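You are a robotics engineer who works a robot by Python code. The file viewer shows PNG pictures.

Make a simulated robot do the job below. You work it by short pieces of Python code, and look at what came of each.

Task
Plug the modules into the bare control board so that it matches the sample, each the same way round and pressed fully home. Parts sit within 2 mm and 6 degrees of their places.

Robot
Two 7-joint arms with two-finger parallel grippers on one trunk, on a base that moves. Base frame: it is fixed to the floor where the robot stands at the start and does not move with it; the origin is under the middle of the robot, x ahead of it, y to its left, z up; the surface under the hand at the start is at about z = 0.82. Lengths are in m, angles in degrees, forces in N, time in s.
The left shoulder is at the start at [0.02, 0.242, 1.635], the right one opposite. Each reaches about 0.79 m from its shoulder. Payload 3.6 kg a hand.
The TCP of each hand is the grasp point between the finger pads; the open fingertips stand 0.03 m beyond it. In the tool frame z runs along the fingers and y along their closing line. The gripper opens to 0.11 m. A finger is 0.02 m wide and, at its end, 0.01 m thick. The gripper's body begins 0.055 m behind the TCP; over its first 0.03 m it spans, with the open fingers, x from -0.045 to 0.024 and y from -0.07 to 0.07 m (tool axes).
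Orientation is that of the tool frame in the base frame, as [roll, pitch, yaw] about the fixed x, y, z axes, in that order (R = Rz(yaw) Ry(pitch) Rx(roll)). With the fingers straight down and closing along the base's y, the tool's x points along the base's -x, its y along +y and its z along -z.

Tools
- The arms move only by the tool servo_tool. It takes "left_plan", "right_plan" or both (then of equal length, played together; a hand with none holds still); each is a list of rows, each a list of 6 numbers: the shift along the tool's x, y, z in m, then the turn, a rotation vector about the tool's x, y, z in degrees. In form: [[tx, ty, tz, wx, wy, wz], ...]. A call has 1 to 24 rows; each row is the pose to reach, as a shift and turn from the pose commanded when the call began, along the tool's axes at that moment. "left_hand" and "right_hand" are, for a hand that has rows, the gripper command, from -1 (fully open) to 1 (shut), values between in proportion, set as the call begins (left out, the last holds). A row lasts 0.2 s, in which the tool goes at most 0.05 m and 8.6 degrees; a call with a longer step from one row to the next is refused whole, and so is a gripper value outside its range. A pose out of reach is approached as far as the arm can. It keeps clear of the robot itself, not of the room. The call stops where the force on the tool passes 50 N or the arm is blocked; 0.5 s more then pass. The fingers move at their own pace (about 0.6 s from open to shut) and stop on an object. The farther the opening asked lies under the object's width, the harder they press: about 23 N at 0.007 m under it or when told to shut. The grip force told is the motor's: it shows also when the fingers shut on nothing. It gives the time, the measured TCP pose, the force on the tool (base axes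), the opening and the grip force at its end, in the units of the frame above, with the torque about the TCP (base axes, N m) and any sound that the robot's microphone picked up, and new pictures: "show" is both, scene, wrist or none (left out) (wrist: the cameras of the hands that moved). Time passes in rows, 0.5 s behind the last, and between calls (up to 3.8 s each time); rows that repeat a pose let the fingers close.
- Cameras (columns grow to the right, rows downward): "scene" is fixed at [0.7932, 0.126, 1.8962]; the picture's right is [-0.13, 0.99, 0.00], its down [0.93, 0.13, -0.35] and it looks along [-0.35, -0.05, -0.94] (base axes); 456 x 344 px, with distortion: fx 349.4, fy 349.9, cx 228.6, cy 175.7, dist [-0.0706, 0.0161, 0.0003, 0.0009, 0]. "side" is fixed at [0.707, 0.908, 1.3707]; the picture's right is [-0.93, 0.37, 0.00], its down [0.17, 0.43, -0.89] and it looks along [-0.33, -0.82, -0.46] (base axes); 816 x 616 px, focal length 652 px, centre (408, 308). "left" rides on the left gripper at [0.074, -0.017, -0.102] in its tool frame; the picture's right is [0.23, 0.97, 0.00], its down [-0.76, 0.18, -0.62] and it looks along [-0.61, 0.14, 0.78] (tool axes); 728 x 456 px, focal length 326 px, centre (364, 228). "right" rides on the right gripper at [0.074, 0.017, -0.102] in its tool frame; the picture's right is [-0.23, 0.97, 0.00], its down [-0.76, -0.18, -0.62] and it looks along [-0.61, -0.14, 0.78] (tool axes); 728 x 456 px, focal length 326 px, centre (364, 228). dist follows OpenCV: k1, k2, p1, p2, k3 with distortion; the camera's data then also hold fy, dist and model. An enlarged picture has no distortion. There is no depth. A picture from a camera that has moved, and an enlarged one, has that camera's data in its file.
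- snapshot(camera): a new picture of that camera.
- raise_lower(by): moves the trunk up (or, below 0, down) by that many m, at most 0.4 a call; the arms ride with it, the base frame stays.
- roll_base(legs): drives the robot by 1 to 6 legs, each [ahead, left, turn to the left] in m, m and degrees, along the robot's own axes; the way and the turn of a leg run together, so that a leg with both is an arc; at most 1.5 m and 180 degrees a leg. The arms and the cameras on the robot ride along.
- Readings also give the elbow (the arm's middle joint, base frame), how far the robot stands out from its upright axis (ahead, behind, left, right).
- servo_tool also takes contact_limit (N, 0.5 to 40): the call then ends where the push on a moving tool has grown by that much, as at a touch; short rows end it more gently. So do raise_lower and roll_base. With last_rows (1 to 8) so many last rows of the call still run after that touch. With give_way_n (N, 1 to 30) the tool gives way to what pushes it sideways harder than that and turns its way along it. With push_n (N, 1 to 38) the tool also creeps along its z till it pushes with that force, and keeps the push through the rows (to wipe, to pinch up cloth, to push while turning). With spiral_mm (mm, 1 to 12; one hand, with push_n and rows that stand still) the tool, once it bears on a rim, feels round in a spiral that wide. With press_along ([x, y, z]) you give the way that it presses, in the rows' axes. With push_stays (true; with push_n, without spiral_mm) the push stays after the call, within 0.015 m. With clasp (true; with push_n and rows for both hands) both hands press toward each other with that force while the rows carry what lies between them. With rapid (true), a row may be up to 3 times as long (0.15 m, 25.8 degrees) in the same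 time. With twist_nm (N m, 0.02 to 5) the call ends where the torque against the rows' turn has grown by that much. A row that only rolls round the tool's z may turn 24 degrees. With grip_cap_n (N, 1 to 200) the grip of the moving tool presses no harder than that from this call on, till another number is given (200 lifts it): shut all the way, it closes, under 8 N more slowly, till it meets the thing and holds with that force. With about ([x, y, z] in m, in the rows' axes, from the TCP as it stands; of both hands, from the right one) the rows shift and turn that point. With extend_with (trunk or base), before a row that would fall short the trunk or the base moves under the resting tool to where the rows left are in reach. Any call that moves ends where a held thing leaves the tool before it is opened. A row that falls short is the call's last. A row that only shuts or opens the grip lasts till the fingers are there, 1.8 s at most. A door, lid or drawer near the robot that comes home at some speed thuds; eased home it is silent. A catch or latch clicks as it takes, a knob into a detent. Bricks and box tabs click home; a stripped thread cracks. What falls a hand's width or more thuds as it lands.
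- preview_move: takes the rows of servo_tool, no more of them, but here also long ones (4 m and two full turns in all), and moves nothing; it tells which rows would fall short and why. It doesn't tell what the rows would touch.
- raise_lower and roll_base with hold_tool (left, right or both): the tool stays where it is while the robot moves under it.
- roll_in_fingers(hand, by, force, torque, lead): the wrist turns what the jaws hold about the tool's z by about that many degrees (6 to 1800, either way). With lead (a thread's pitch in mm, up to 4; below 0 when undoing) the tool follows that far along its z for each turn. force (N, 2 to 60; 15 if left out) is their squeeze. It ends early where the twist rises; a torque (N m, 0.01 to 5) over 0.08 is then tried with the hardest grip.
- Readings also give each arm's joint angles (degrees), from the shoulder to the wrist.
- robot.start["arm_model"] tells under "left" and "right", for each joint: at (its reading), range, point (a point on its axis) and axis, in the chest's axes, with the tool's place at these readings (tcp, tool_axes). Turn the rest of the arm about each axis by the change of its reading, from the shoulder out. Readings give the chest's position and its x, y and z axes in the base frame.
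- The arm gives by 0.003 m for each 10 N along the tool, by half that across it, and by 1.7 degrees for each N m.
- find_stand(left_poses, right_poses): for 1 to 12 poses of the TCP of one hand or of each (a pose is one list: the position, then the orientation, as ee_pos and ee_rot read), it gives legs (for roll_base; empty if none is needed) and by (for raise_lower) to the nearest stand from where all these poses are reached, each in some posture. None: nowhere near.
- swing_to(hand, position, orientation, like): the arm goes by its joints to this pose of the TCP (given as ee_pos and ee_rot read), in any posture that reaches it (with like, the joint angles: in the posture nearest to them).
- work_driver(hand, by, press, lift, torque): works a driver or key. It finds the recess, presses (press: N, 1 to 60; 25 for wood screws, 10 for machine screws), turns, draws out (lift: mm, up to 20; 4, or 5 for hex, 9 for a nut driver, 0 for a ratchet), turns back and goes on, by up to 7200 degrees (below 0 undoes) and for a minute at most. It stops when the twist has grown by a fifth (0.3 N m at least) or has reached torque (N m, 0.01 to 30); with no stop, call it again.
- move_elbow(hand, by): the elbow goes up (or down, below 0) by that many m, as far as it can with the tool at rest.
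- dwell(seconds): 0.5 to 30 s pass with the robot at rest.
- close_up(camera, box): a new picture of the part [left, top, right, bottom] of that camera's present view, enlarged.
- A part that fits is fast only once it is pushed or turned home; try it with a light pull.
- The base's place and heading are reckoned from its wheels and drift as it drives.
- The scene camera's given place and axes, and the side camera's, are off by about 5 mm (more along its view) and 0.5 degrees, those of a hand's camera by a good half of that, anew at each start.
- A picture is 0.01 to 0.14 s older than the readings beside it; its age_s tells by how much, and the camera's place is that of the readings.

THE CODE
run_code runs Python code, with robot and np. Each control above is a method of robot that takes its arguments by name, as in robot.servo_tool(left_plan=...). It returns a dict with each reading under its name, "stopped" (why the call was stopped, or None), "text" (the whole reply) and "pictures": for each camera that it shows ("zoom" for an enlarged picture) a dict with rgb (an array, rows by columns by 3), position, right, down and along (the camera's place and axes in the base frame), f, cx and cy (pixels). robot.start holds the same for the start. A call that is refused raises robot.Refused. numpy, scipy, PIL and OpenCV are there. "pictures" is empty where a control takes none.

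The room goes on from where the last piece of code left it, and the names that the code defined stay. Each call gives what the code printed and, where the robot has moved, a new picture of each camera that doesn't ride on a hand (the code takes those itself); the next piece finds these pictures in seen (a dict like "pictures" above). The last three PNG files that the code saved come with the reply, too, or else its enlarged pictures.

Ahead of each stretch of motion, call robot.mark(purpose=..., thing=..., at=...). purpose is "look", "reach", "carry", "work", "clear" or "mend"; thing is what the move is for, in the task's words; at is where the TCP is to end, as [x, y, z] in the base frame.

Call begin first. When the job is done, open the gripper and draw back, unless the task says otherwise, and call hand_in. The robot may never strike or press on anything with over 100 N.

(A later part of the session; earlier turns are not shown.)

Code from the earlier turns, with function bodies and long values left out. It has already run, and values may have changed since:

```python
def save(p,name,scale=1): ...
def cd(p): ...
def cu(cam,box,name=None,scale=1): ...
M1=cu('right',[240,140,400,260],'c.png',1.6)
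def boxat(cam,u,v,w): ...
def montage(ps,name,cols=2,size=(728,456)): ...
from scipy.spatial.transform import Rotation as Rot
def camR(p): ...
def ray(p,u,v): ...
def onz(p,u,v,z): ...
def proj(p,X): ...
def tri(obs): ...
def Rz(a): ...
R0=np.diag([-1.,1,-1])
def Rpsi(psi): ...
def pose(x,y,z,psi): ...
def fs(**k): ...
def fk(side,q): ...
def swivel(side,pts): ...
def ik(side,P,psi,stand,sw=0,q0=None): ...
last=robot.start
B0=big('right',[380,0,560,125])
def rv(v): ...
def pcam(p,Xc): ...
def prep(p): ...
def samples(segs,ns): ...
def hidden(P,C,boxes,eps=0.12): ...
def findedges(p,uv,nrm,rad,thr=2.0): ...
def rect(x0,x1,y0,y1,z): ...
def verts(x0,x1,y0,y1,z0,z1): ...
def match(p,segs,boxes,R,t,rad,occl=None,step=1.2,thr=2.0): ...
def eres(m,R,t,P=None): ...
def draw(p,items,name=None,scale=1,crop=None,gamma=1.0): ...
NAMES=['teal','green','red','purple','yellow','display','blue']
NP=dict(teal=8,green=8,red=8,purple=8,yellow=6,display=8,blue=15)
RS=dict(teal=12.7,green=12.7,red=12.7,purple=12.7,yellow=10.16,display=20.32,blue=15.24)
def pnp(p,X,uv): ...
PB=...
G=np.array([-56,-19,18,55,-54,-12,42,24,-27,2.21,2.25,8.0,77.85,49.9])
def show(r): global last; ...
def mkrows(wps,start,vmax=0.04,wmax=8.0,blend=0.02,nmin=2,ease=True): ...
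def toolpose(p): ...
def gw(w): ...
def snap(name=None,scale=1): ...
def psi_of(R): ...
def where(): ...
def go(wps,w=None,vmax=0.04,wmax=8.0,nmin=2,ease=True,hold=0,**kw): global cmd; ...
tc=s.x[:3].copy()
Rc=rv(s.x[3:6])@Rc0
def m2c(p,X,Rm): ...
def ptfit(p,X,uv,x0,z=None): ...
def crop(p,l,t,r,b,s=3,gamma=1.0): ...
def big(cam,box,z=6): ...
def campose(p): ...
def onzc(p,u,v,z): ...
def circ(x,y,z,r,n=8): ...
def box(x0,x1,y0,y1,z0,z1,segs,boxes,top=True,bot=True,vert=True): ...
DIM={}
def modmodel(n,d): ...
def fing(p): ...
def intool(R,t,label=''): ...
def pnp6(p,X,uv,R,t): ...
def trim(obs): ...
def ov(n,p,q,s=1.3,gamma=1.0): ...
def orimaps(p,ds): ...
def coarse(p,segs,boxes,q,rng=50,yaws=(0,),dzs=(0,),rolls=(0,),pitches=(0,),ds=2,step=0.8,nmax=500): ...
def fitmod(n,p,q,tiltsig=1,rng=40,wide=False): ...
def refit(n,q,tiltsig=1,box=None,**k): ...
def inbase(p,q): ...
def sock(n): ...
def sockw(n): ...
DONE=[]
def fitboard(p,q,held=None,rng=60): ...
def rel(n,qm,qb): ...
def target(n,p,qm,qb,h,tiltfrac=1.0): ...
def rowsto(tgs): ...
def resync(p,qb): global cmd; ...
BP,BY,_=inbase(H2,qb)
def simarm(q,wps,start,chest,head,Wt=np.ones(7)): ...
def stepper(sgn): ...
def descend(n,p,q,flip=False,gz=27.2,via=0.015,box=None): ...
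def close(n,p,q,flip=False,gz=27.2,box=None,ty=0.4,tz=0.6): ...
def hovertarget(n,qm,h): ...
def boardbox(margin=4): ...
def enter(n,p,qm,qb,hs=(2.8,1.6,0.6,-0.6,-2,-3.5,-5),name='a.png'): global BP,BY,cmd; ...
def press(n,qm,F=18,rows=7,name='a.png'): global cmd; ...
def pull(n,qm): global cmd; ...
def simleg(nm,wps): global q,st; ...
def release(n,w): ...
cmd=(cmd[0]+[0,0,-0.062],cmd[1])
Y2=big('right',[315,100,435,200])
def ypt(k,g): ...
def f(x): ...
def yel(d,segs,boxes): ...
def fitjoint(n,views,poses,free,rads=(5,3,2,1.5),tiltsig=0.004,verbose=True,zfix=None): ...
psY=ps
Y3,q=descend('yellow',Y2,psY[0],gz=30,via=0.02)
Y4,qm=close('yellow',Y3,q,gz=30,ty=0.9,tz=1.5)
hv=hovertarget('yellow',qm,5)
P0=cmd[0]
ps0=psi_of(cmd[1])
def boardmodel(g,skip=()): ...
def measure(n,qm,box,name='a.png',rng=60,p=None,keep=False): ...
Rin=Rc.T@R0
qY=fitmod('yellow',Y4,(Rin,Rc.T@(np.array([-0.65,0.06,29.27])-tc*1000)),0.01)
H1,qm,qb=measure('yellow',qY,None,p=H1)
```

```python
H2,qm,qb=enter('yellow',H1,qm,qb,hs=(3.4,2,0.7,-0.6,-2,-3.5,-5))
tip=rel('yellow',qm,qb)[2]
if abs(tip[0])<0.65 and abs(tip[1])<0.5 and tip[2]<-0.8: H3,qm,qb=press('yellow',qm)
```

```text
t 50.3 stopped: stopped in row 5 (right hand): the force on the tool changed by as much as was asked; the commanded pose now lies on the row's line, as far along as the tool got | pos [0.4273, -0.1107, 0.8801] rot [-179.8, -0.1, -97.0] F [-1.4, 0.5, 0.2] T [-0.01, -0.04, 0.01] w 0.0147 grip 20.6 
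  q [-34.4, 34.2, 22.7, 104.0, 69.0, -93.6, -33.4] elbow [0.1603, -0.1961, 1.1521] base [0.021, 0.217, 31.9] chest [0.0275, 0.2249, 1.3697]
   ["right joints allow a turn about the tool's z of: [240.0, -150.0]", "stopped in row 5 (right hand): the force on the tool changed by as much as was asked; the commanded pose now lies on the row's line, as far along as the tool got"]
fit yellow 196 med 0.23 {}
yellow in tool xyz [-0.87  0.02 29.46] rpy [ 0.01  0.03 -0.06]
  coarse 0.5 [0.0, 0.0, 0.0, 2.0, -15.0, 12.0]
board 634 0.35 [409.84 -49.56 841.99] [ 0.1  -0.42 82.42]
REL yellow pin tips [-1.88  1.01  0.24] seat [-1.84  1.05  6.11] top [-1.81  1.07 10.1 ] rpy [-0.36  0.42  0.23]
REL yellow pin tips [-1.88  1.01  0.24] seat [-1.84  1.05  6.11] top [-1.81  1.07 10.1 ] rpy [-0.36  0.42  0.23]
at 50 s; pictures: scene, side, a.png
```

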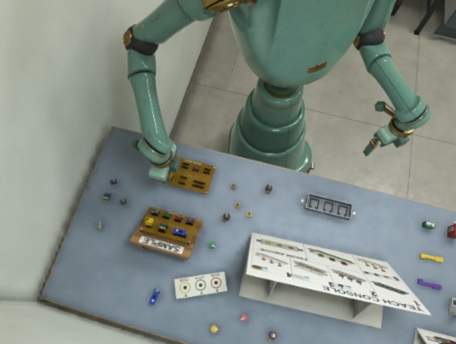

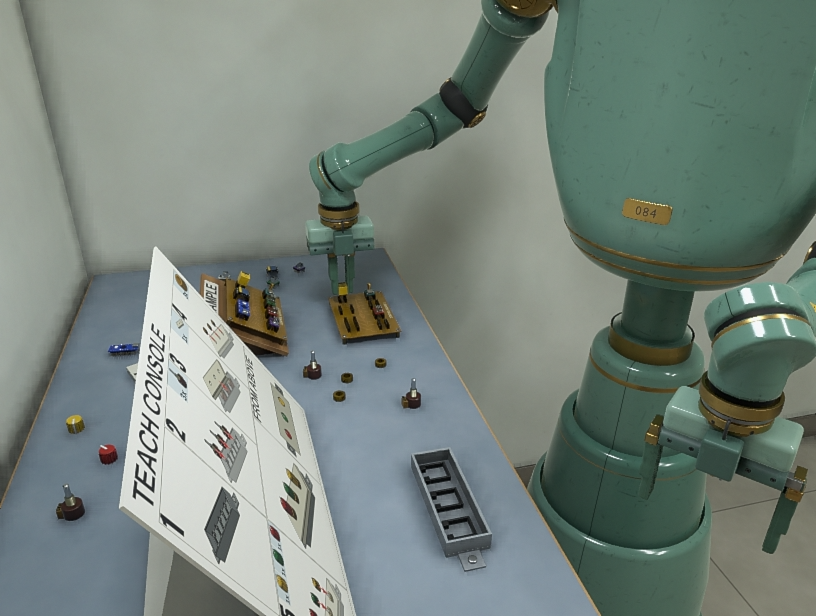

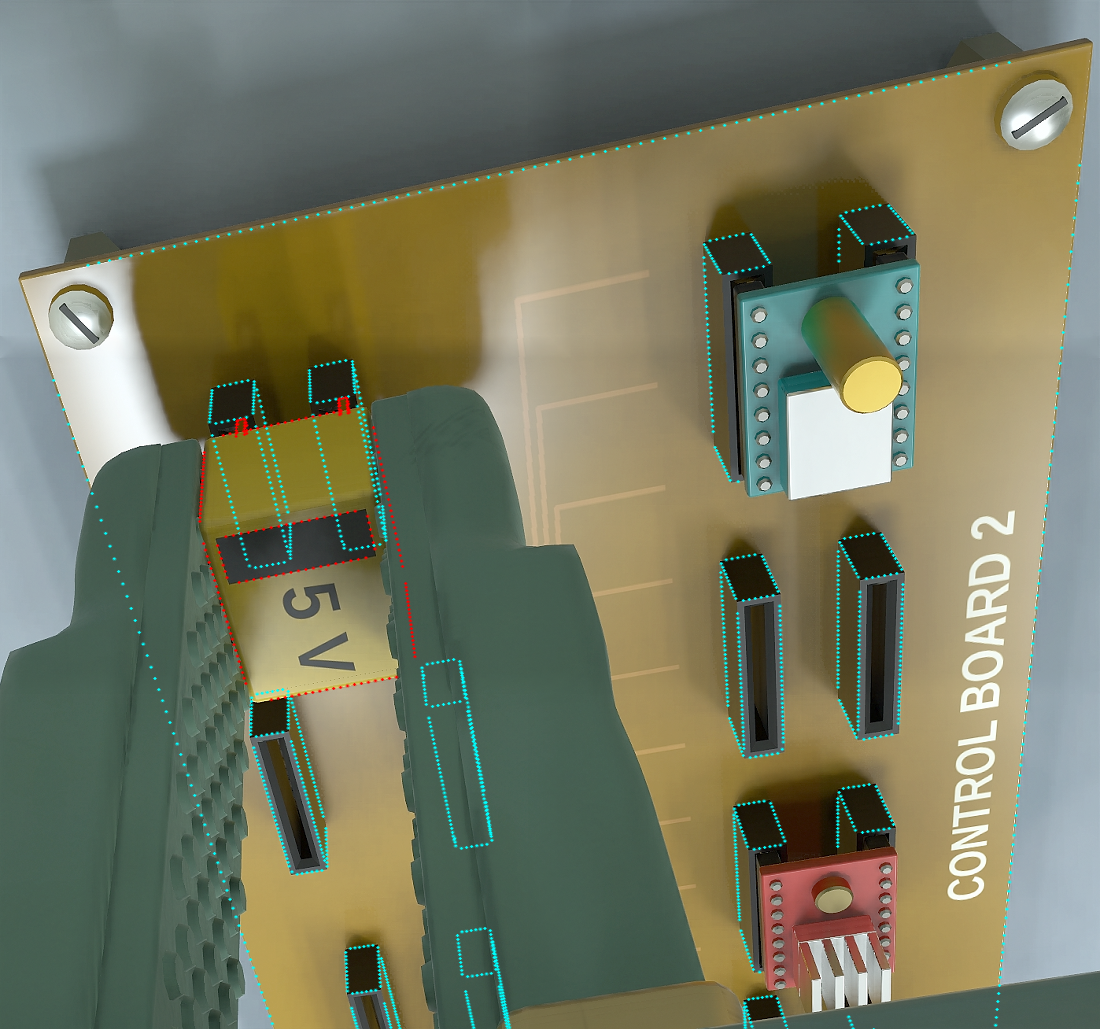

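```python
def nudge(n,p,qm,qb,h,gain=0.7,name='a.png'):
    tg=target(n,p,qm,qb,h); d=tg[0]-cmd[0]; d[:2]*=gain; R=rv(gain*Rot.from_matrix(tg[1]@cmd[1].T).as_rotvec())@cmd[1]
    go([(cmd[0]+d,R)],nmin=2,hold=1)
    p,qm,qb=measure(n,qm,boardbox(),name); resync(p,qb); return p,qm,qb
robot.mark(purpose='mend',thing='yellow module',at=target('yellow',H2,qm,qb,0.9)[0].round(4).tolist())
H2,qm,qb=nudge('yellow',H2,qm,qb,0.9)
```

```text
t 51.0 stopped: None | pos [0.4278, -0.1111, 0.881] rot [-179.7, 0.3, -97.5] F [2.1, -0.6, 1.2] T [-0.06, -0.06, 0.03] w 0.0147 grip 20.4 
  q [-34.3, 34.1, 22.9, 104.0, 69.4, -93.6, -33.2] elbow [0.1603, -0.1961, 1.1521] base [0.021, 0.217, 31.9] chest [0.028, 0.2247, 1.3697]
   ["right joints allow a turn about the tool's z of: [240.0, -150.0]"]
   tool(cam) [ 0.4277 -0.1103  0.882 ] psi 82.44 z-axis [ 0.0071  0.0068 -1.    ]  cmd-err mm [ 0.1124 -0.2366 -0.9062]
fit yellow 189 med 0.05 {}
yellow in tool xyz [-0.83  0.03 29.44] rpy [-0.13 -0.01  0.02]
  coarse 0.53 [0.0, 0.0, 0.0, 0.0, 6.0, -3.0]
board 670 0.35 [407.91 -51.33 843.12] [ 0.36 -0.24 82.77]
REL yellow pin tips [-0.71  0.09  0.87] seat [-0.72  0.15  6.73] top [-0.73  0.18 10.73] rpy [-0.5 -0.1 -0.2]
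at 51 s; pictures: scene, side, a.png
```

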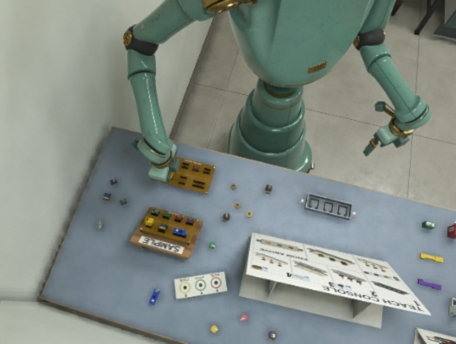

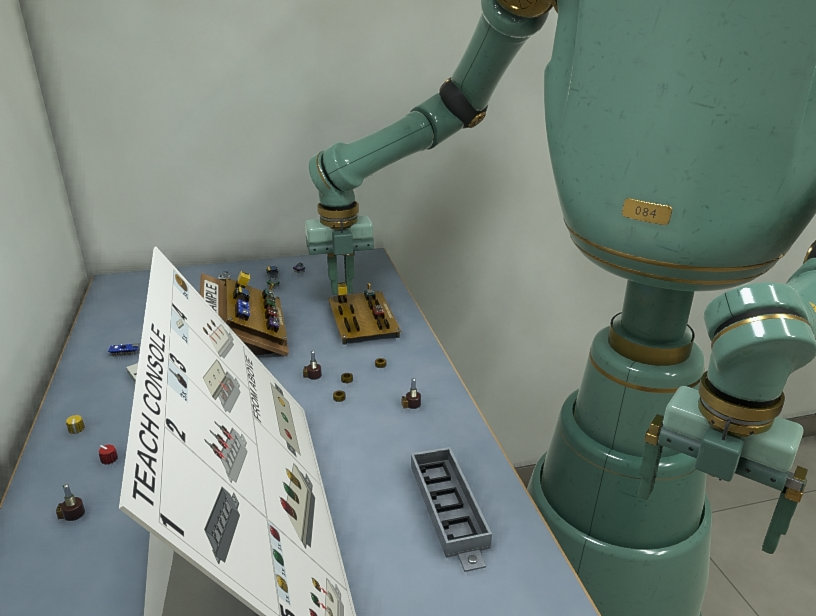

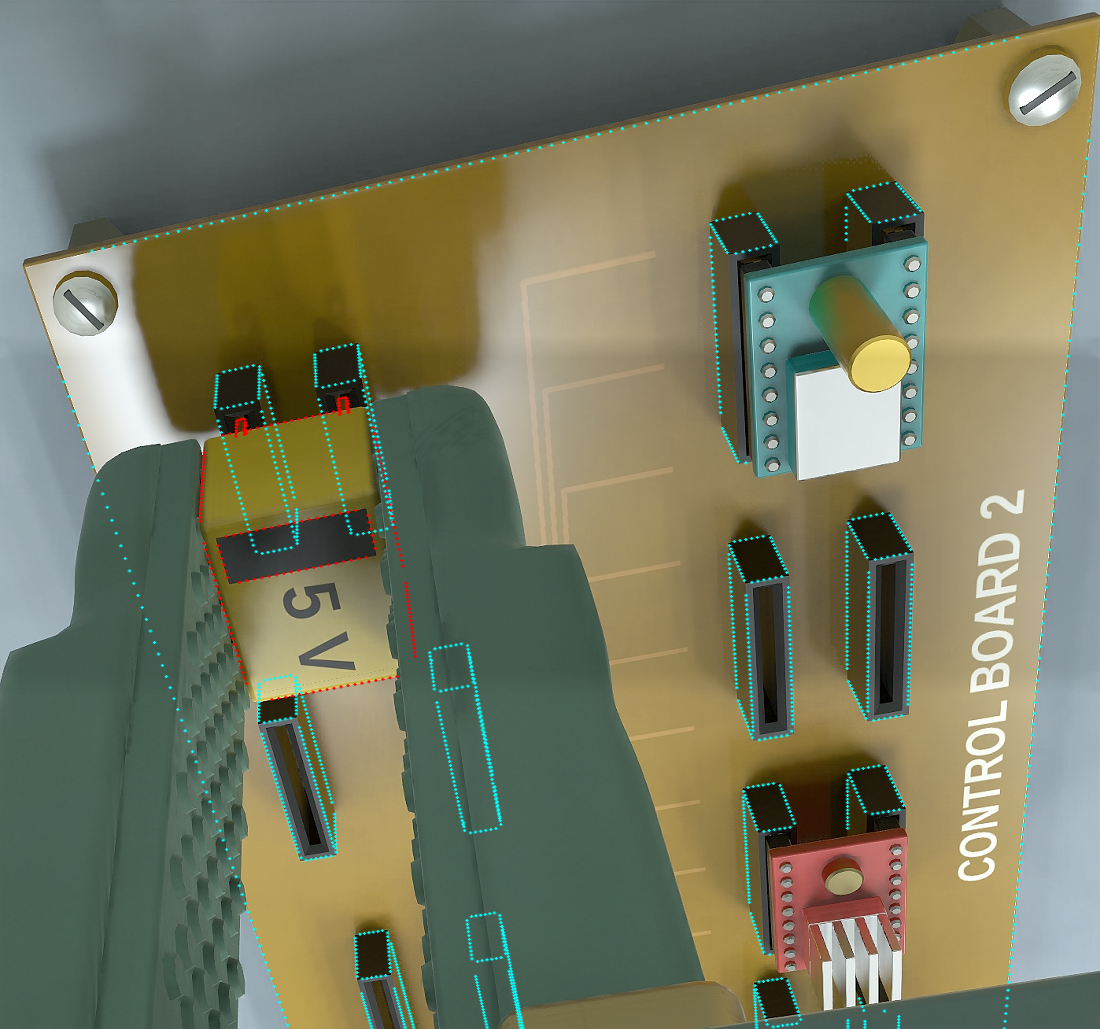

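```python
H2,qm,qb=enter('yellow',H2,qm,qb,hs=(0.7,-0.4,-1.8,-3.3,-4.8))
tip=rel('yellow',qm,qb)[2]
if abs(tip[0])<0.65 and abs(tip[1])<0.5 and tip[2]<-0.6: H3,qm,qb=press('yellow',qm)
```

```text
t 52.5 stopped: stopped in row 5 (right hand): the force on the tool changed by as much as was asked; the commanded pose now lies on the row's line, as far along as the tool got | pos [0.4278, -0.1096, 0.879] rot [179.6, 0.1, -97.0] F [0.1, 0.4, 0.2] T [0.03, -0.04, -0.03] w 0.0147 grip 20.3 
  q [-33.7, 34.7, 22.1, 103.2, 69.9, -94.1, -33.2] elbow [0.1631, -0.1961, 1.1498] base [0.021, 0.217, 31.9] chest [0.0277, 0.2249, 1.3697]
   ["right joints allow a turn about the tool's z of: [250.0, -150.0]", "stopped in row 5 (right hand): the force on the tool changed by as much as was asked; the commanded pose now lies on the row's line, as far along as the tool got"]
fit yellow 189 med 0.08 {}
yellow in tool xyz [-0.85  0.03 29.46] rpy [-0.17 -0.   -0.01]
  coarse 0.52 [0.0, 0.0, 0.0, 0.0, -3.0, 0.0]
board 659 0.35 [408.81 -51.25 842.93] [ 0.16 -0.38 82.46]
REL yellow pin tips [ 0.01  0.04 -1.09] seat [0.03 0.02 4.77] top [0.04 0.01 8.77] rpy [0.16 0.15 0.28]
REL yellow pin tips [ 0.01  0.04 -1.09] seat [0.03 0.02 4.77] top [0.04 0.01 8.77] rpy [0.16 0.15 0.28]
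t 54.1 stopped: None | pos [0.4289, -0.1101, 0.8741] rot [179.9, 0.0, -97.2] F [-1.4, -3.8, 17.7] T [-0.02, 0.06, -0.06] w 0.0147 grip 19.8 
  q [-33.1, 34.4, 21.5, 102.2, 68.9, -92.9, -34.0] elbow [0.1656, -0.1911, 1.147] base [0.021, 0.217, 31.9] chest [0.0259, 0.2241, 1.3694]
   ["right joints allow a turn about the tool's z of: [240.0, -150.0]", 'heard: snap']
fit yellow 159 med 0.02 {}
yellow in tool xyz [-0.91 -0.01 29.52] rpy [-0.14 -0.06 -0.06]
  coarse 0.5 [0.0, 0.0, 0.0, 0.0, 3.0, 0.0]
board 616 0.33 [408.38 -51.44 843.47] [ 0.42 -0.43 82.51]
REL yellow pin tips [ 0.13 -0.04 -6.24] seat [ 0.14 -0.03 -0.38] top [ 0.15 -0.03  3.62] rpy [-0.07  0.14  0.19]
at 54 s; pictures: scene, side, a.png
```

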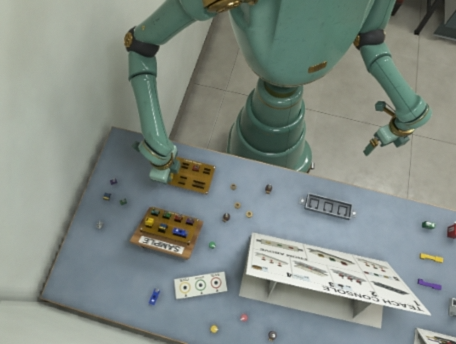

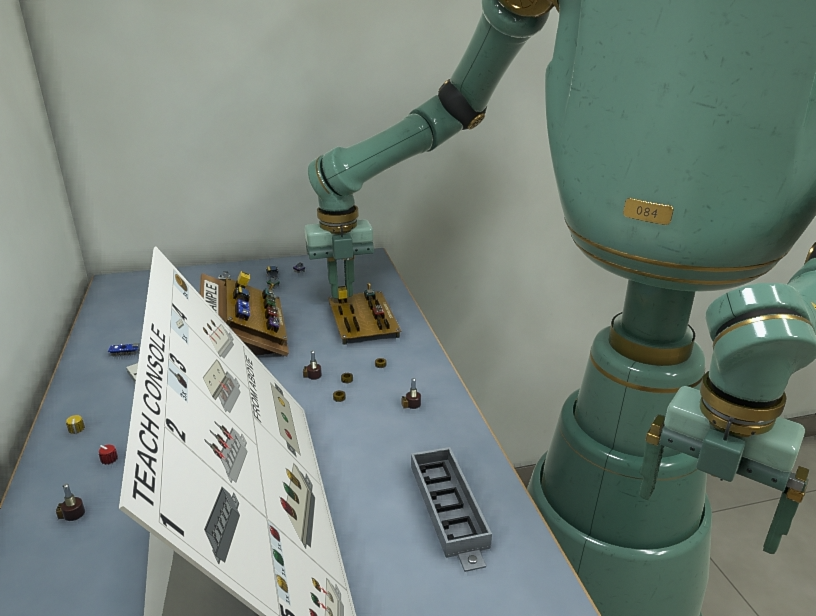

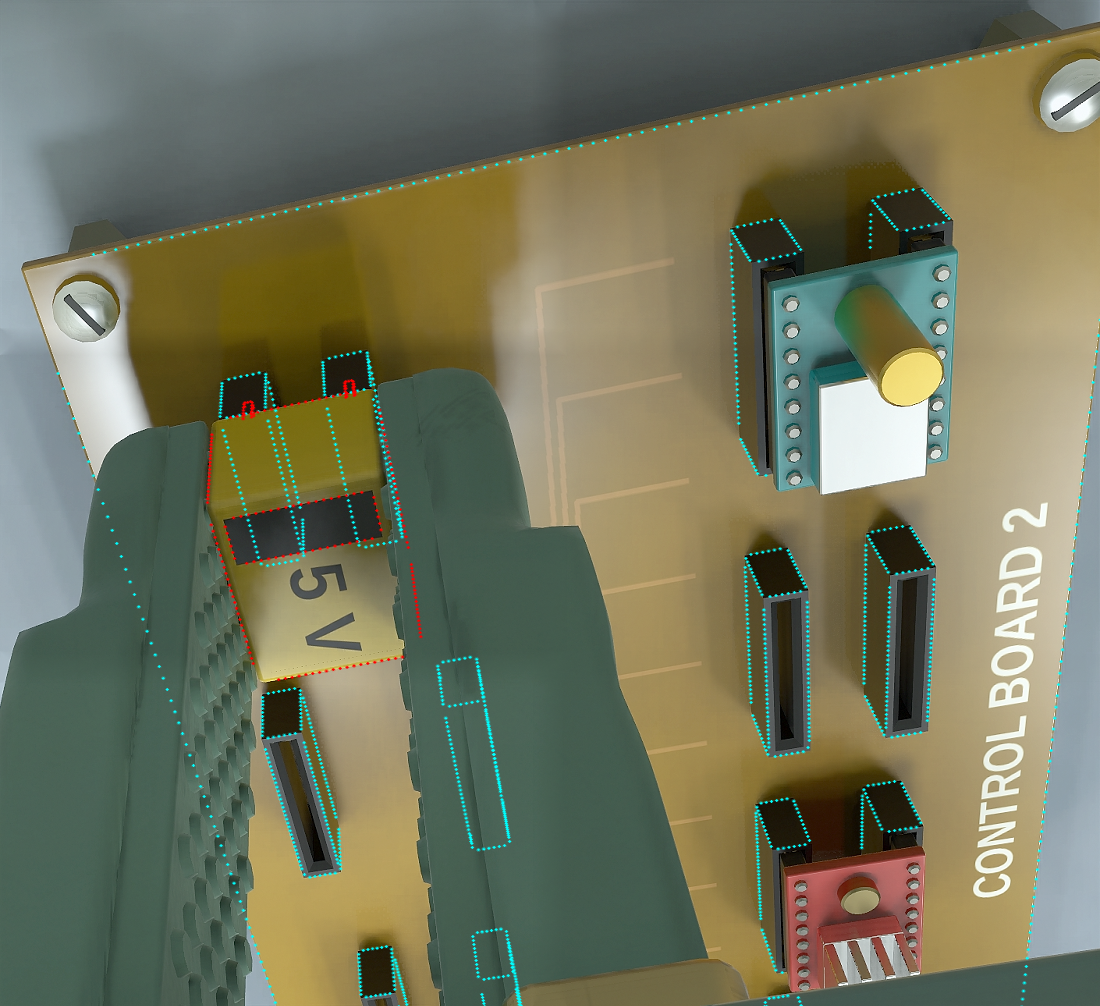

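```python
H4,qm,qb=pull('yellow',qm)
qB0=fitboard(dict(B0,cam='x'),PB[0]) if False else PB[0]
def fromstart(p,u,v,z):
    R,t=qB0; o=-R.T@t; d=R.T@np.array([(u-p['cx'])/p['f'],(v-p['cy'])/p['f'],1]); return o+d*(z-o[2])/d[2]
def locate(pts,z=-11.6):
    # corners: (-,-),(+,-),(+,+),(-,+)
    P=np.array([fromstart(M1,u/1.6,v/1.6,z) for u,v in pts]); d=P[1]+P[2]-P[0]-P[3]; w=P[2]+P[3]-P[0]-P[1]
    print('size',np.linalg.norm(d)/2,np.linalg.norm(w)/2,'hand',np.sign(np.cross(d,w)[2])); return P.mean(0),np.degrees(np.arctan2(d[1],d[0]))
LOC={'purple':locate([(309,160),(373,96),(317,47),(252,110)]),'green':locate([(624,256),(564,314),(615,354),(675,296)]),'display':locate([(335,367),(419,358),(399,274),(309,284)])}
def locw(n): return (BP+Rz(BY)@LOC[n][0])/1000,(LOC[n][1]+BY+180)%360-180
for n in LOC: print(n,locw(n))
ch=np.array(last['chest position']); q=last['right_joint angles']; st=cmd
simleg('green',[((0.43,-0.105,0.92),83),((0.52,-0.25,0.92),-50),((0.525,-0.25,0.858),-50)])
simleg('greenS',[((0.525,-0.25,0.92),-50),((0.385,-0.066,0.92),83),((0.385,-0.066,0.873),83)])
simleg('purple',[((0.385,-0.066,0.92),83),((0.465,-0.297,0.92),-49),((0.465,-0.297,0.858),-49)])
simleg('purpleS',[((0.465,-0.297,0.92),-49),((0.394,0.007,0.92),-97),((0.394,0.007,0.873),-97)])
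simleg('disp',[((0.394,0.007,0.92),-97),((0.516,-0.306,0.92),-95),((0.516,-0.306,0.858),-95)])
simleg('dispS',[((0.516,-0.306,0.92),-95),((0.436,-0.065,0.92),-97),((0.436,-0.065,0.873),-97)])
cu('scene',[90,70,220,190],'a.png',2)
```

```text
t 54.8 stopped: None | pos [0.429, -0.1102, 0.8741] rot [179.8, 0.0, -97.2] F [1.1, -2.3, 2.2] T [-0.02, -0.06, 0.0] w 0.0147 grip 21.1 
  q [-33.4, 34.4, 21.6, 102.4, 68.9, -93.0, -33.7] elbow [0.1635, -0.194, 1.1477] base [0.021, 0.217, 31.9] chest [0.0282, 0.2246, 1.3699]
   ["right joints allow a turn about the tool's z of: [240.0, -150.0]"]
fit yellow 158 med 0.03 {}
yellow in tool xyz [-0.91 -0.02 29.51] rpy [-0.16 -0.08 -0.11]
  coarse 0.51 [0.0, 0.0, 0.0, 0.0, 3.0, 0.0]
board 612 0.3 [408.43 -51.32 843.06] [ 0.35 -0.47 82.53]
REL yellow pin tips [ 0.09 -0.05 -6.18] seat [ 0.1  -0.05 -0.31] top [ 0.11 -0.05  3.68] rpy [-0.02  0.16  0.11]
size 21.626536776193955 15.105620479460953 hand 1.0
size 21.197135163855716 15.083111393163799 hand 1.0
size 20.30564944909944 22.375378439472275 hand 1.0
purple (array([ 0.4644, -0.2915,  0.8315]), np.float64(119.19165640434403))
green (array([ 0.5265, -0.2433,  0.8315]), np.float64(-56.80627082574))
display (array([ 0.5175, -0.3007,  0.8315]), np.float64(84.10767170702036))
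green [-11.     39.     35.     58.     67.    -91.     62.      0.265  -0.16    1.139] min elbow y -0.206 rows 21
greenS [-39.     31.     16.    112.     63.    -93.    -25.      0.137  -0.189   1.148] min elbow y -0.205 rows 21
purple [-22.     36.     44.     62.     69.    -90.     54.      0.217  -0.18    1.141] min elbow y -0.206 rows 21
purpleS [ -24.       7.      21.     113.      52.    -114.     150.       0.114   -0.064    1.077] min elbow y -0.191 rows 13
disp [ -7.     42.     42.     44.     62.    -88.     93.      0.286  -0.164   1.151] min elbow y -0.174 rows 13
dispS [ -21.      13.      31.     104.      58.    -112.     140.       0.148   -0.088    1.08 ] min elbow y -0.174 rows 11
at 55 s; pictures: scene, side, a.png
```

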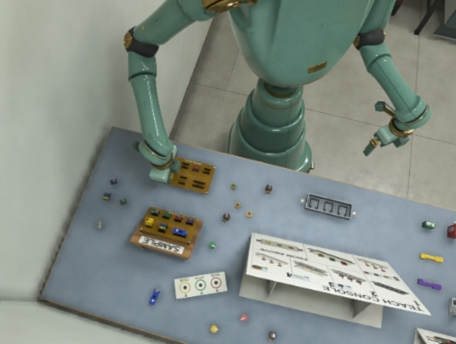

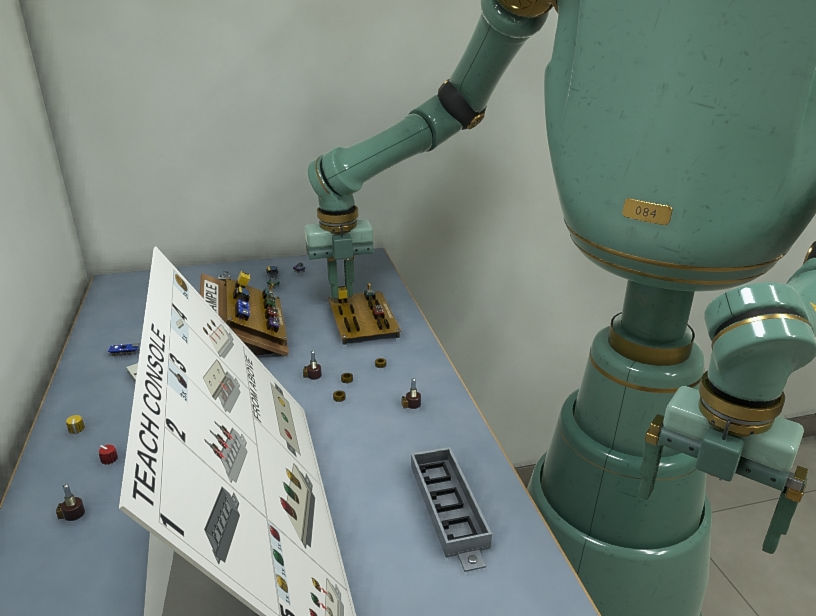

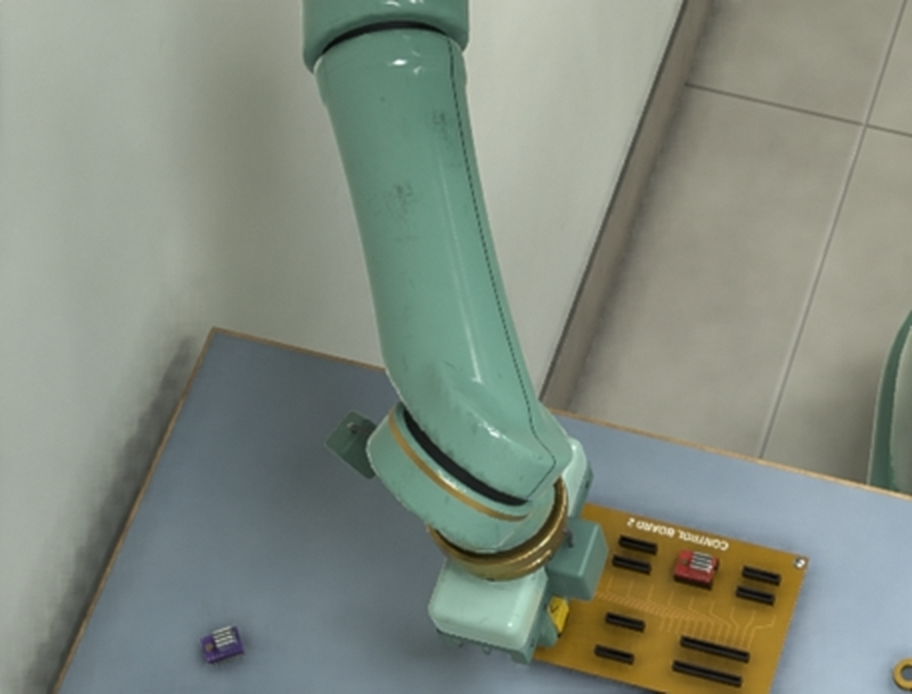

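```python
def pullmore():
    global cmd
    Fz=last['right_contact_force'][2]; z0=last['right_ee_pos'][2]; d=(Fz+3.5)/3300
    r=show(robot.servo_tool(right_plan=[[0,0,-d,0,0,0]])); cmd=(cmd[0]+[0,0,d],cmd[1]); return r['right_contact_force'][2]<-1.5 and r['right_ee_pos'][2]-z0<0.0008
assert pullmore()
release('yellow',0.028)
X,yw=locw('green'); robot.mark(purpose='reach',thing='green module',at=(X+[0,0,0.0272]).round(4).tolist())
P0=cmd[0]; hv=X+[0,0,0.052]
r=go([(P0+[0,0,0.03],82.6),(P0+[0.008,-0.012,0.042],68),(hv+[-0.005,0.008,0.025],yw+12),(hv,yw)],wmax=8.3,hold=1)
DIM['green']=dict(DIM['red']); DIM['purple']=dict(DIM['red'])
G1=big('right',[315,100,435,200]); qg=fitmod('green',G1,m2c(G1,X*1000,Rz(yw)),0.004,wide=True)
montage([ov('green',G1,qg),snap()],'a.png',size=(936,780))
```

```text
t 55.2 stopped: None | pos [0.429, -0.1102, 0.8742] rot [179.8, 0.0, -97.2] F [2.5, -1.8, -1.9] T [-0.03, -0.1, 0.0] w 0.0147 grip 20.5 
  q [-33.4, 34.5, 21.6, 102.5, 69.0, -93.0, -33.6] elbow [0.1635, -0.194, 1.1477] base [0.021, 0.217, 31.9] chest [0.0287, 0.2243, 1.3699]
   ["right joints allow a turn about the tool's z of: [240.0, -150.0]"]
t 56.1 stopped: None | pos [0.4274, -0.11, 0.8756] rot [179.4, 0.3, -97.2] F [0.2, -0.6, -1.2] T [0.04, 0.0, -0.02] w 0.0286 grip 0.0 
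  q [-33.4, 34.6, 21.6, 102.5, 69.7, -93.3, -33.6] elbow [0.1667, -0.1929, 1.1484] base [0.0209, 0.2171, 31.9] chest [0.0282, 0.2246, 1.37]
   ["right joints allow a turn about the tool's z of: [240.0, -150.0]"]
t 60.6 stopped: None | pos [0.525, -0.2455, 0.8808] rot [-179.8, -0.2, 123.4] F [-0.7, -0.1, 0.3] T [0.02, 0.03, 0.01] w 0.0286 grip 0.0 
  q [-11.3, 39.0, 36.7, 65.0, 69.2, -97.5, 74.1] elbow [0.256, -0.1656, 1.1383] base [0.021, 0.217, 31.9] chest [0.0281, 0.2245, 1.3704]
   ["right joints allow a turn about the tool's z of: [170.0, -250.0]"]
   tool(cam) [ 0.5279 -0.2432  0.8828] psi -56.77 z-axis [-0.0009 -0.0022 -1.    ]  cmd-err mm [ 1.4172  0.0225 -0.6828]
  coarse 0.36 [0.0, 0.0, 0.0, 0.0, 6.0, 9.0]
  coarse 0.4 [-2.0, 0.0, 0.0, 0.0, 0.0, 2.0]
fit green 788 med 0.28 {}
green in tool xyz [-1.07  0.18 51.92] rpy [-0.11 -0.14 -1.77]
at 61 s; pictures: scene, side, a.png
```

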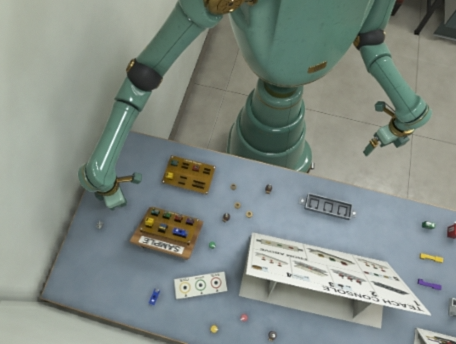

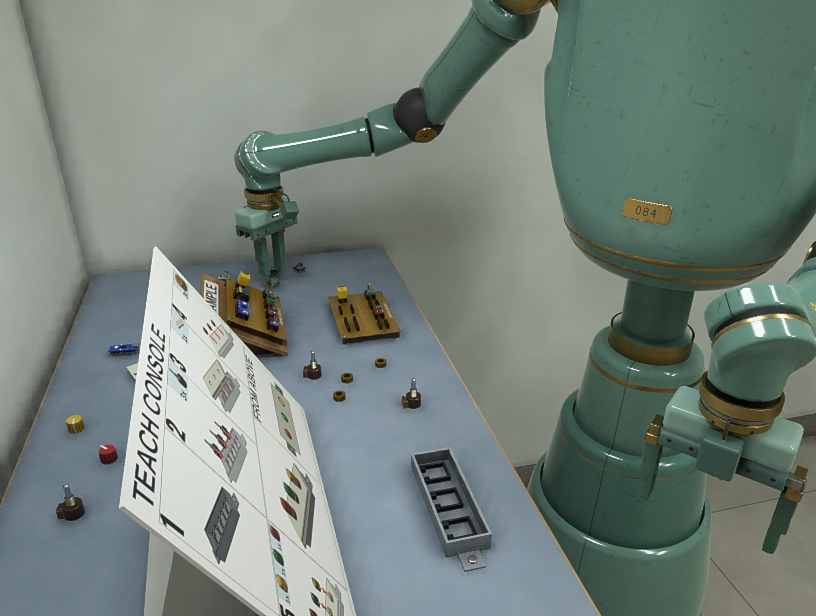

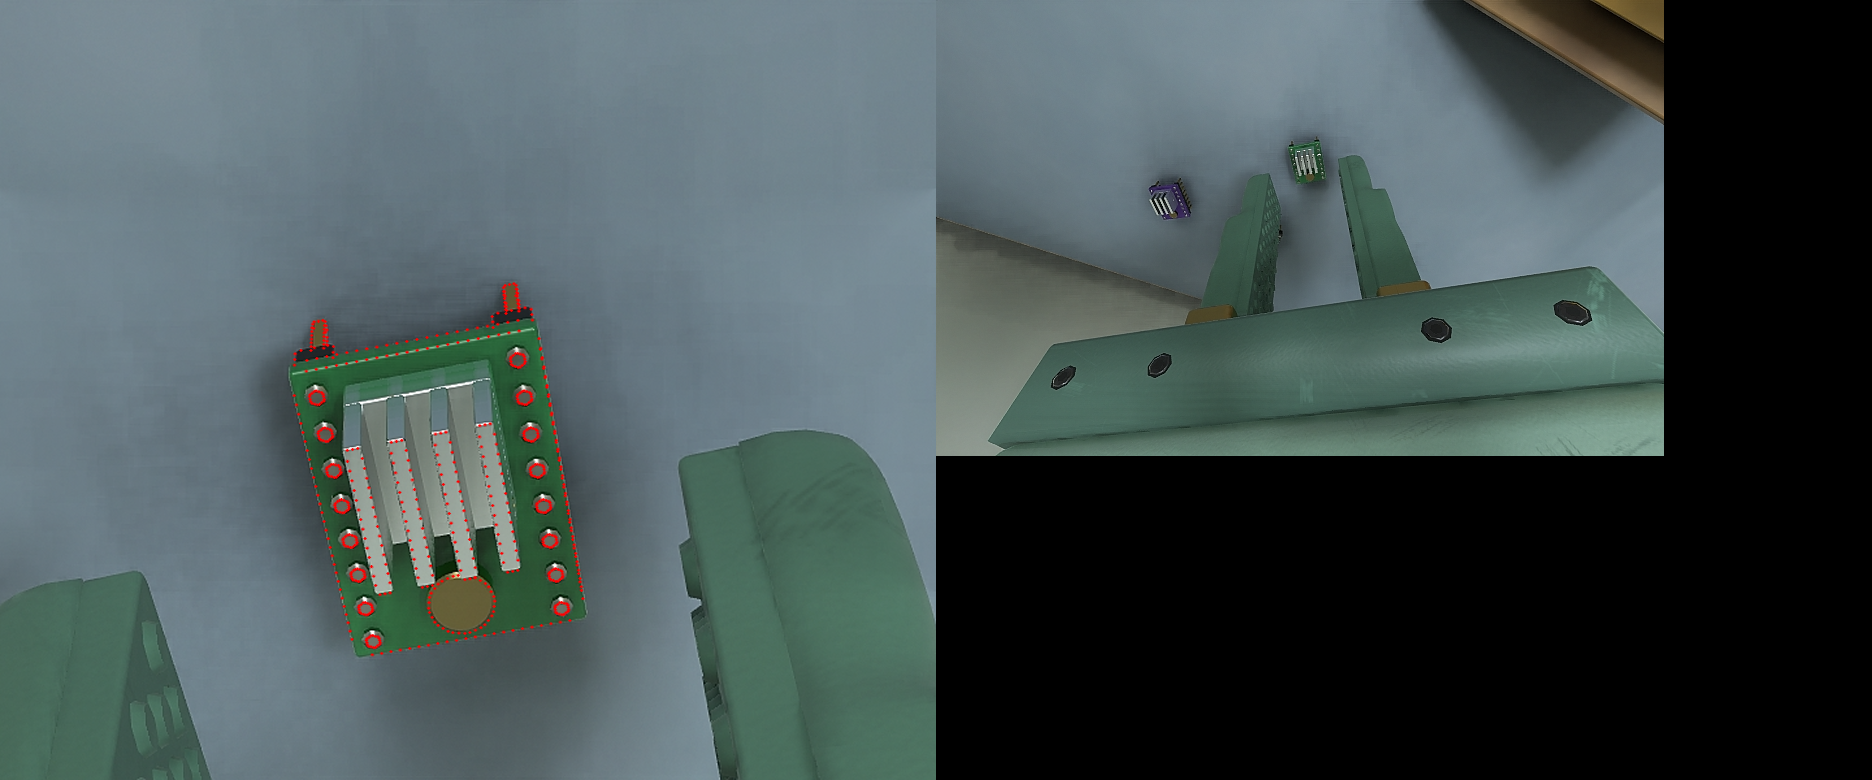

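```python
pw=dict(snap(),cam='right',cmd=cmd); print('wall',onzc(pw,1,221,821),onzc(pw,262,301,821))
Pu0=big('right',[190,165,280,235]); qp0=fitmod('purple',Pu0,m2c(Pu0,locw('purple')[0]*1000,Rz(locw('purple')[1])),0.004,wide=True); print(inbase(Pu0,qp0)[:2])
G2,q=descend('green',G1,qg,gz=27.4)
G3,qm=close('green',G2,q,ty=0.55)
```

```text
wall [ 330.2079 -363.0085  821.    ] [ 492.3869 -384.6379  821.    ]
  coarse 0.37 [0.0, 0.0, 0.0, 0.0, 3.0, 9.0]
  coarse 0.4 [-2.0, 0.0, 0.0, 0.0, 0.0, 0.0]
fit purple 768 med 0.48 {}
purple in tool xyz [ -7.29 -78.65  52.1 ] rpy [ -0.09   0.38 174.83]
(array([ 464.7004, -292.4121,  831.4082]), 118.02261896095051)
t 61.8 stopped: None | pos [0.5272, -0.2441, 0.8572] rot [-179.9, -0.2, 121.5] F [0.0, 0.2, 0.4] T [-0.01, -0.02, 0.03] w 0.0286 grip 0.1 
  q [-8.3, 38.7, 34.6, 58.6, 66.0, -92.0, 71.3] elbow [0.2636, -0.1562, 1.1363] base [0.021, 0.217, 31.9] chest [0.0281, 0.2246, 1.3704]
   ["right joints allow a turn about the tool's z of: [170.0, -240.0]"]
   tool(cam) [ 0.5261 -0.2454  0.8585] psi -58.6 z-axis [-0.0025  0.0008 -1.    ]  cmd-err mm [-1.1627 -1.3872 -0.5124]
  coarse 0.4 [0.0, 0.0, 0.0, 0.0, 4.0, 8.0]
fit green 885 med 0.39 {}
green in tool xyz [-0.67  0.15 27.19] rpy [ 0.15 -0.2   0.01]
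err [-0.674  0.147 -0.01 ]
t 63.1 stopped: None | pos [0.5269, -0.2445, 0.8571] rot [-179.8, -0.2, 121.5] F [0.3, -0.5, 0.4] T [0.02, -0.03, 0.01] w 0.0152 grip 7.0 
  q [-8.4, 38.7, 34.6, 58.5, 66.0, -92.0, 71.2] elbow [0.2602, -0.1605, 1.135] base [0.021, 0.217, 31.9] chest [0.0282, 0.2246, 1.3704]
   ["right joints allow a turn about the tool's z of: [170.0, -240.0]"]
  coarse 0.35 [2.0, 0.0, 0.0, 0.0, 0.0, -2.0]
fit green 639 med 0.34 {}
green in tool xyz [-0.36  0.04 26.99] rpy [-1.6  -0.24  0.17]
at 63 s; pictures: scene, side, a.png
```

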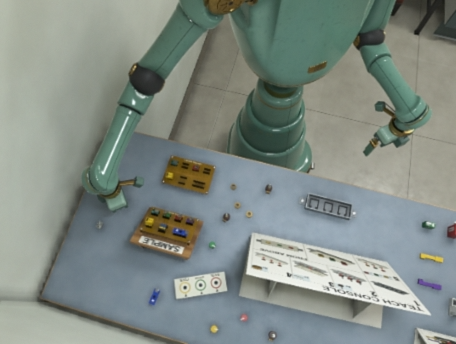

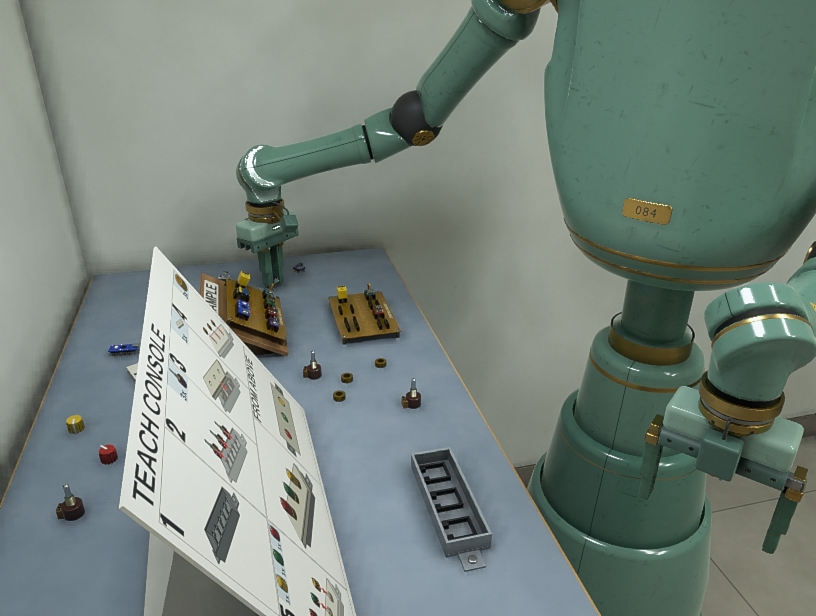

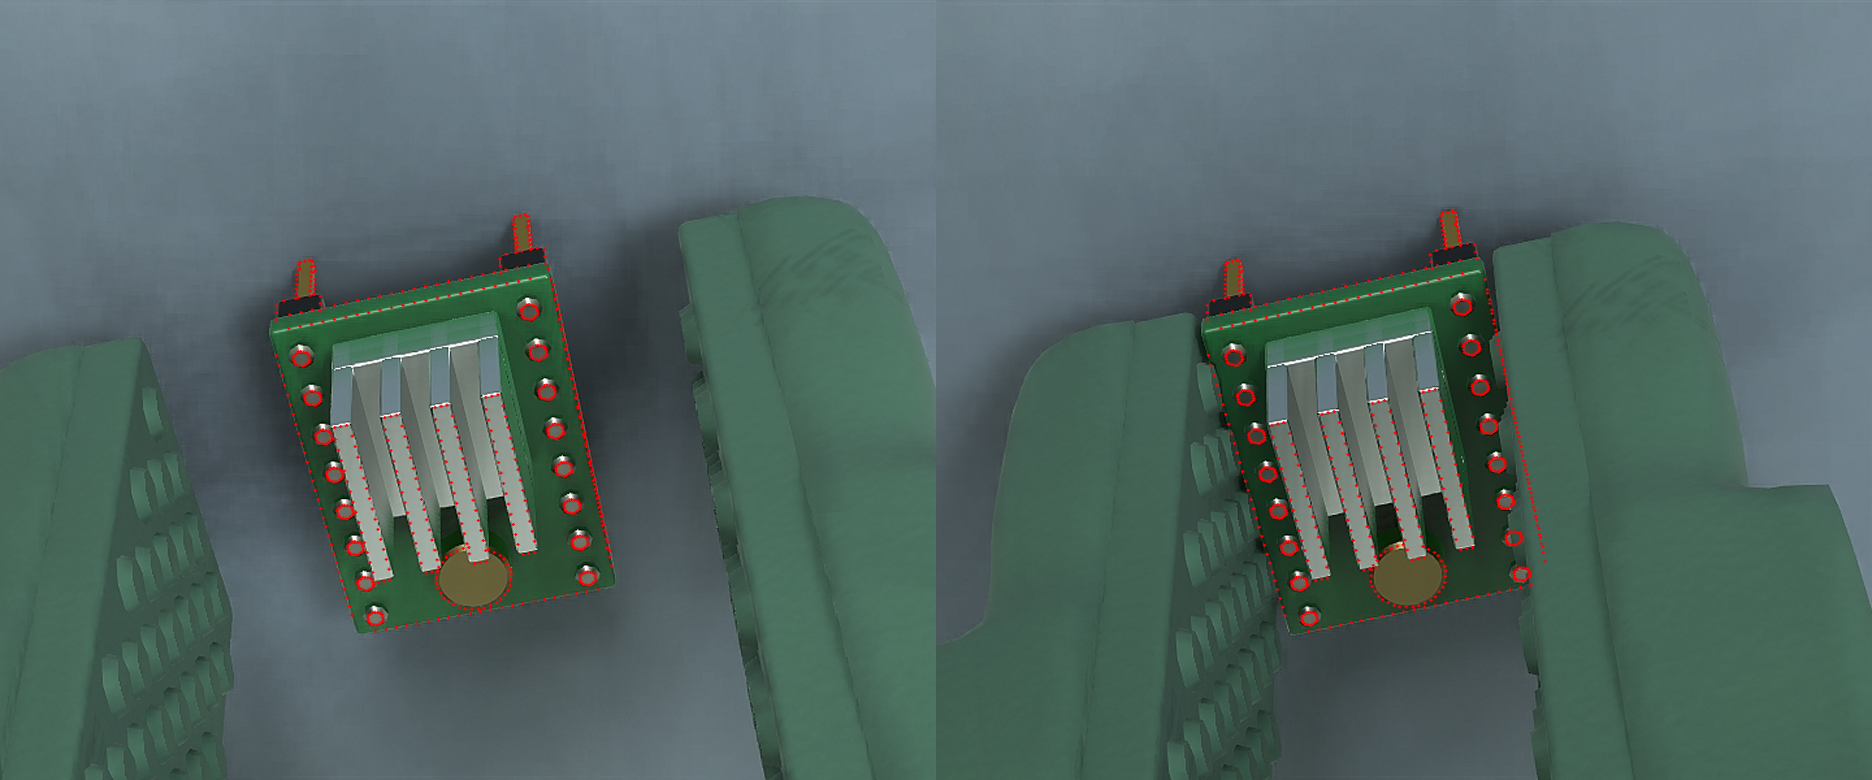

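```python
hv=hovertarget('green',qm,7); P0=cmd[0]; ps0=psi_of(cmd[1]); print(hv[0])
robot.mark(purpose='carry',thing='green module',at=(hv[0]-[0,0,0.0132]).round(4).tolist())
r=go([(P0+[0,0,0.02],ps0),(P0+[-0.005,0.005,0.056],ps0+10),(hv[0]+[0,0,0.028],BY-6),(hv[0]+[0,0,0.012],BY),hv],wmax=8.3,vmax=0.03,hold=1,grip_cap_n=200,right_hand=1.0)
H1,qm,qb=measure('green',qm,boardbox()); resync(H1,qb)
```

```text
[ 0.383  -0.0675  0.887 ]
t 67.7 stopped: None | pos [0.3827, -0.0683, 0.8876] rot [178.3, -0.2, -97.4] F [0.1, -0.6, -1.2] T [0.01, 0.04, 0.01] w 0.0149 grip 22.6 
  q [-38.2, 32.6, 17.6, 114.1, 67.1, -96.9, -22.3] elbow [0.1396, -0.2, 1.1561] base [0.021, 0.217, 31.9] chest [0.0282, 0.2245, 1.3702]
   ["right joints allow a turn about the tool's z of: [170.0, -170.0]"]
   tool(cam) [ 0.3819 -0.0681  0.8881] psi 82.57 z-axis [-0.03    0.0015 -0.9995]  cmd-err mm [-1.1387 -0.5442  1.1031]
fit green 598 med 0.22 {}
green in tool xyz [-0.34  0.03 26.92] rpy [-1.65 -0.32  0.  ]
  coarse 0.43 [0.0, 0.0, 0.0, 2.0, -3.0, -18.0]
board 700 0.5 [408.69 -51.91 841.  ] [ 0.06 -0.13 82.7 ]
REL green pin tips [0.51 0.28 9.2 ] seat [ 0.51  0.29 15.07] top [ 0.52  0.3  19.06] rpy [-0.11  0.06 -0.09]
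at 68 s; pictures: scene, side, a.png
```

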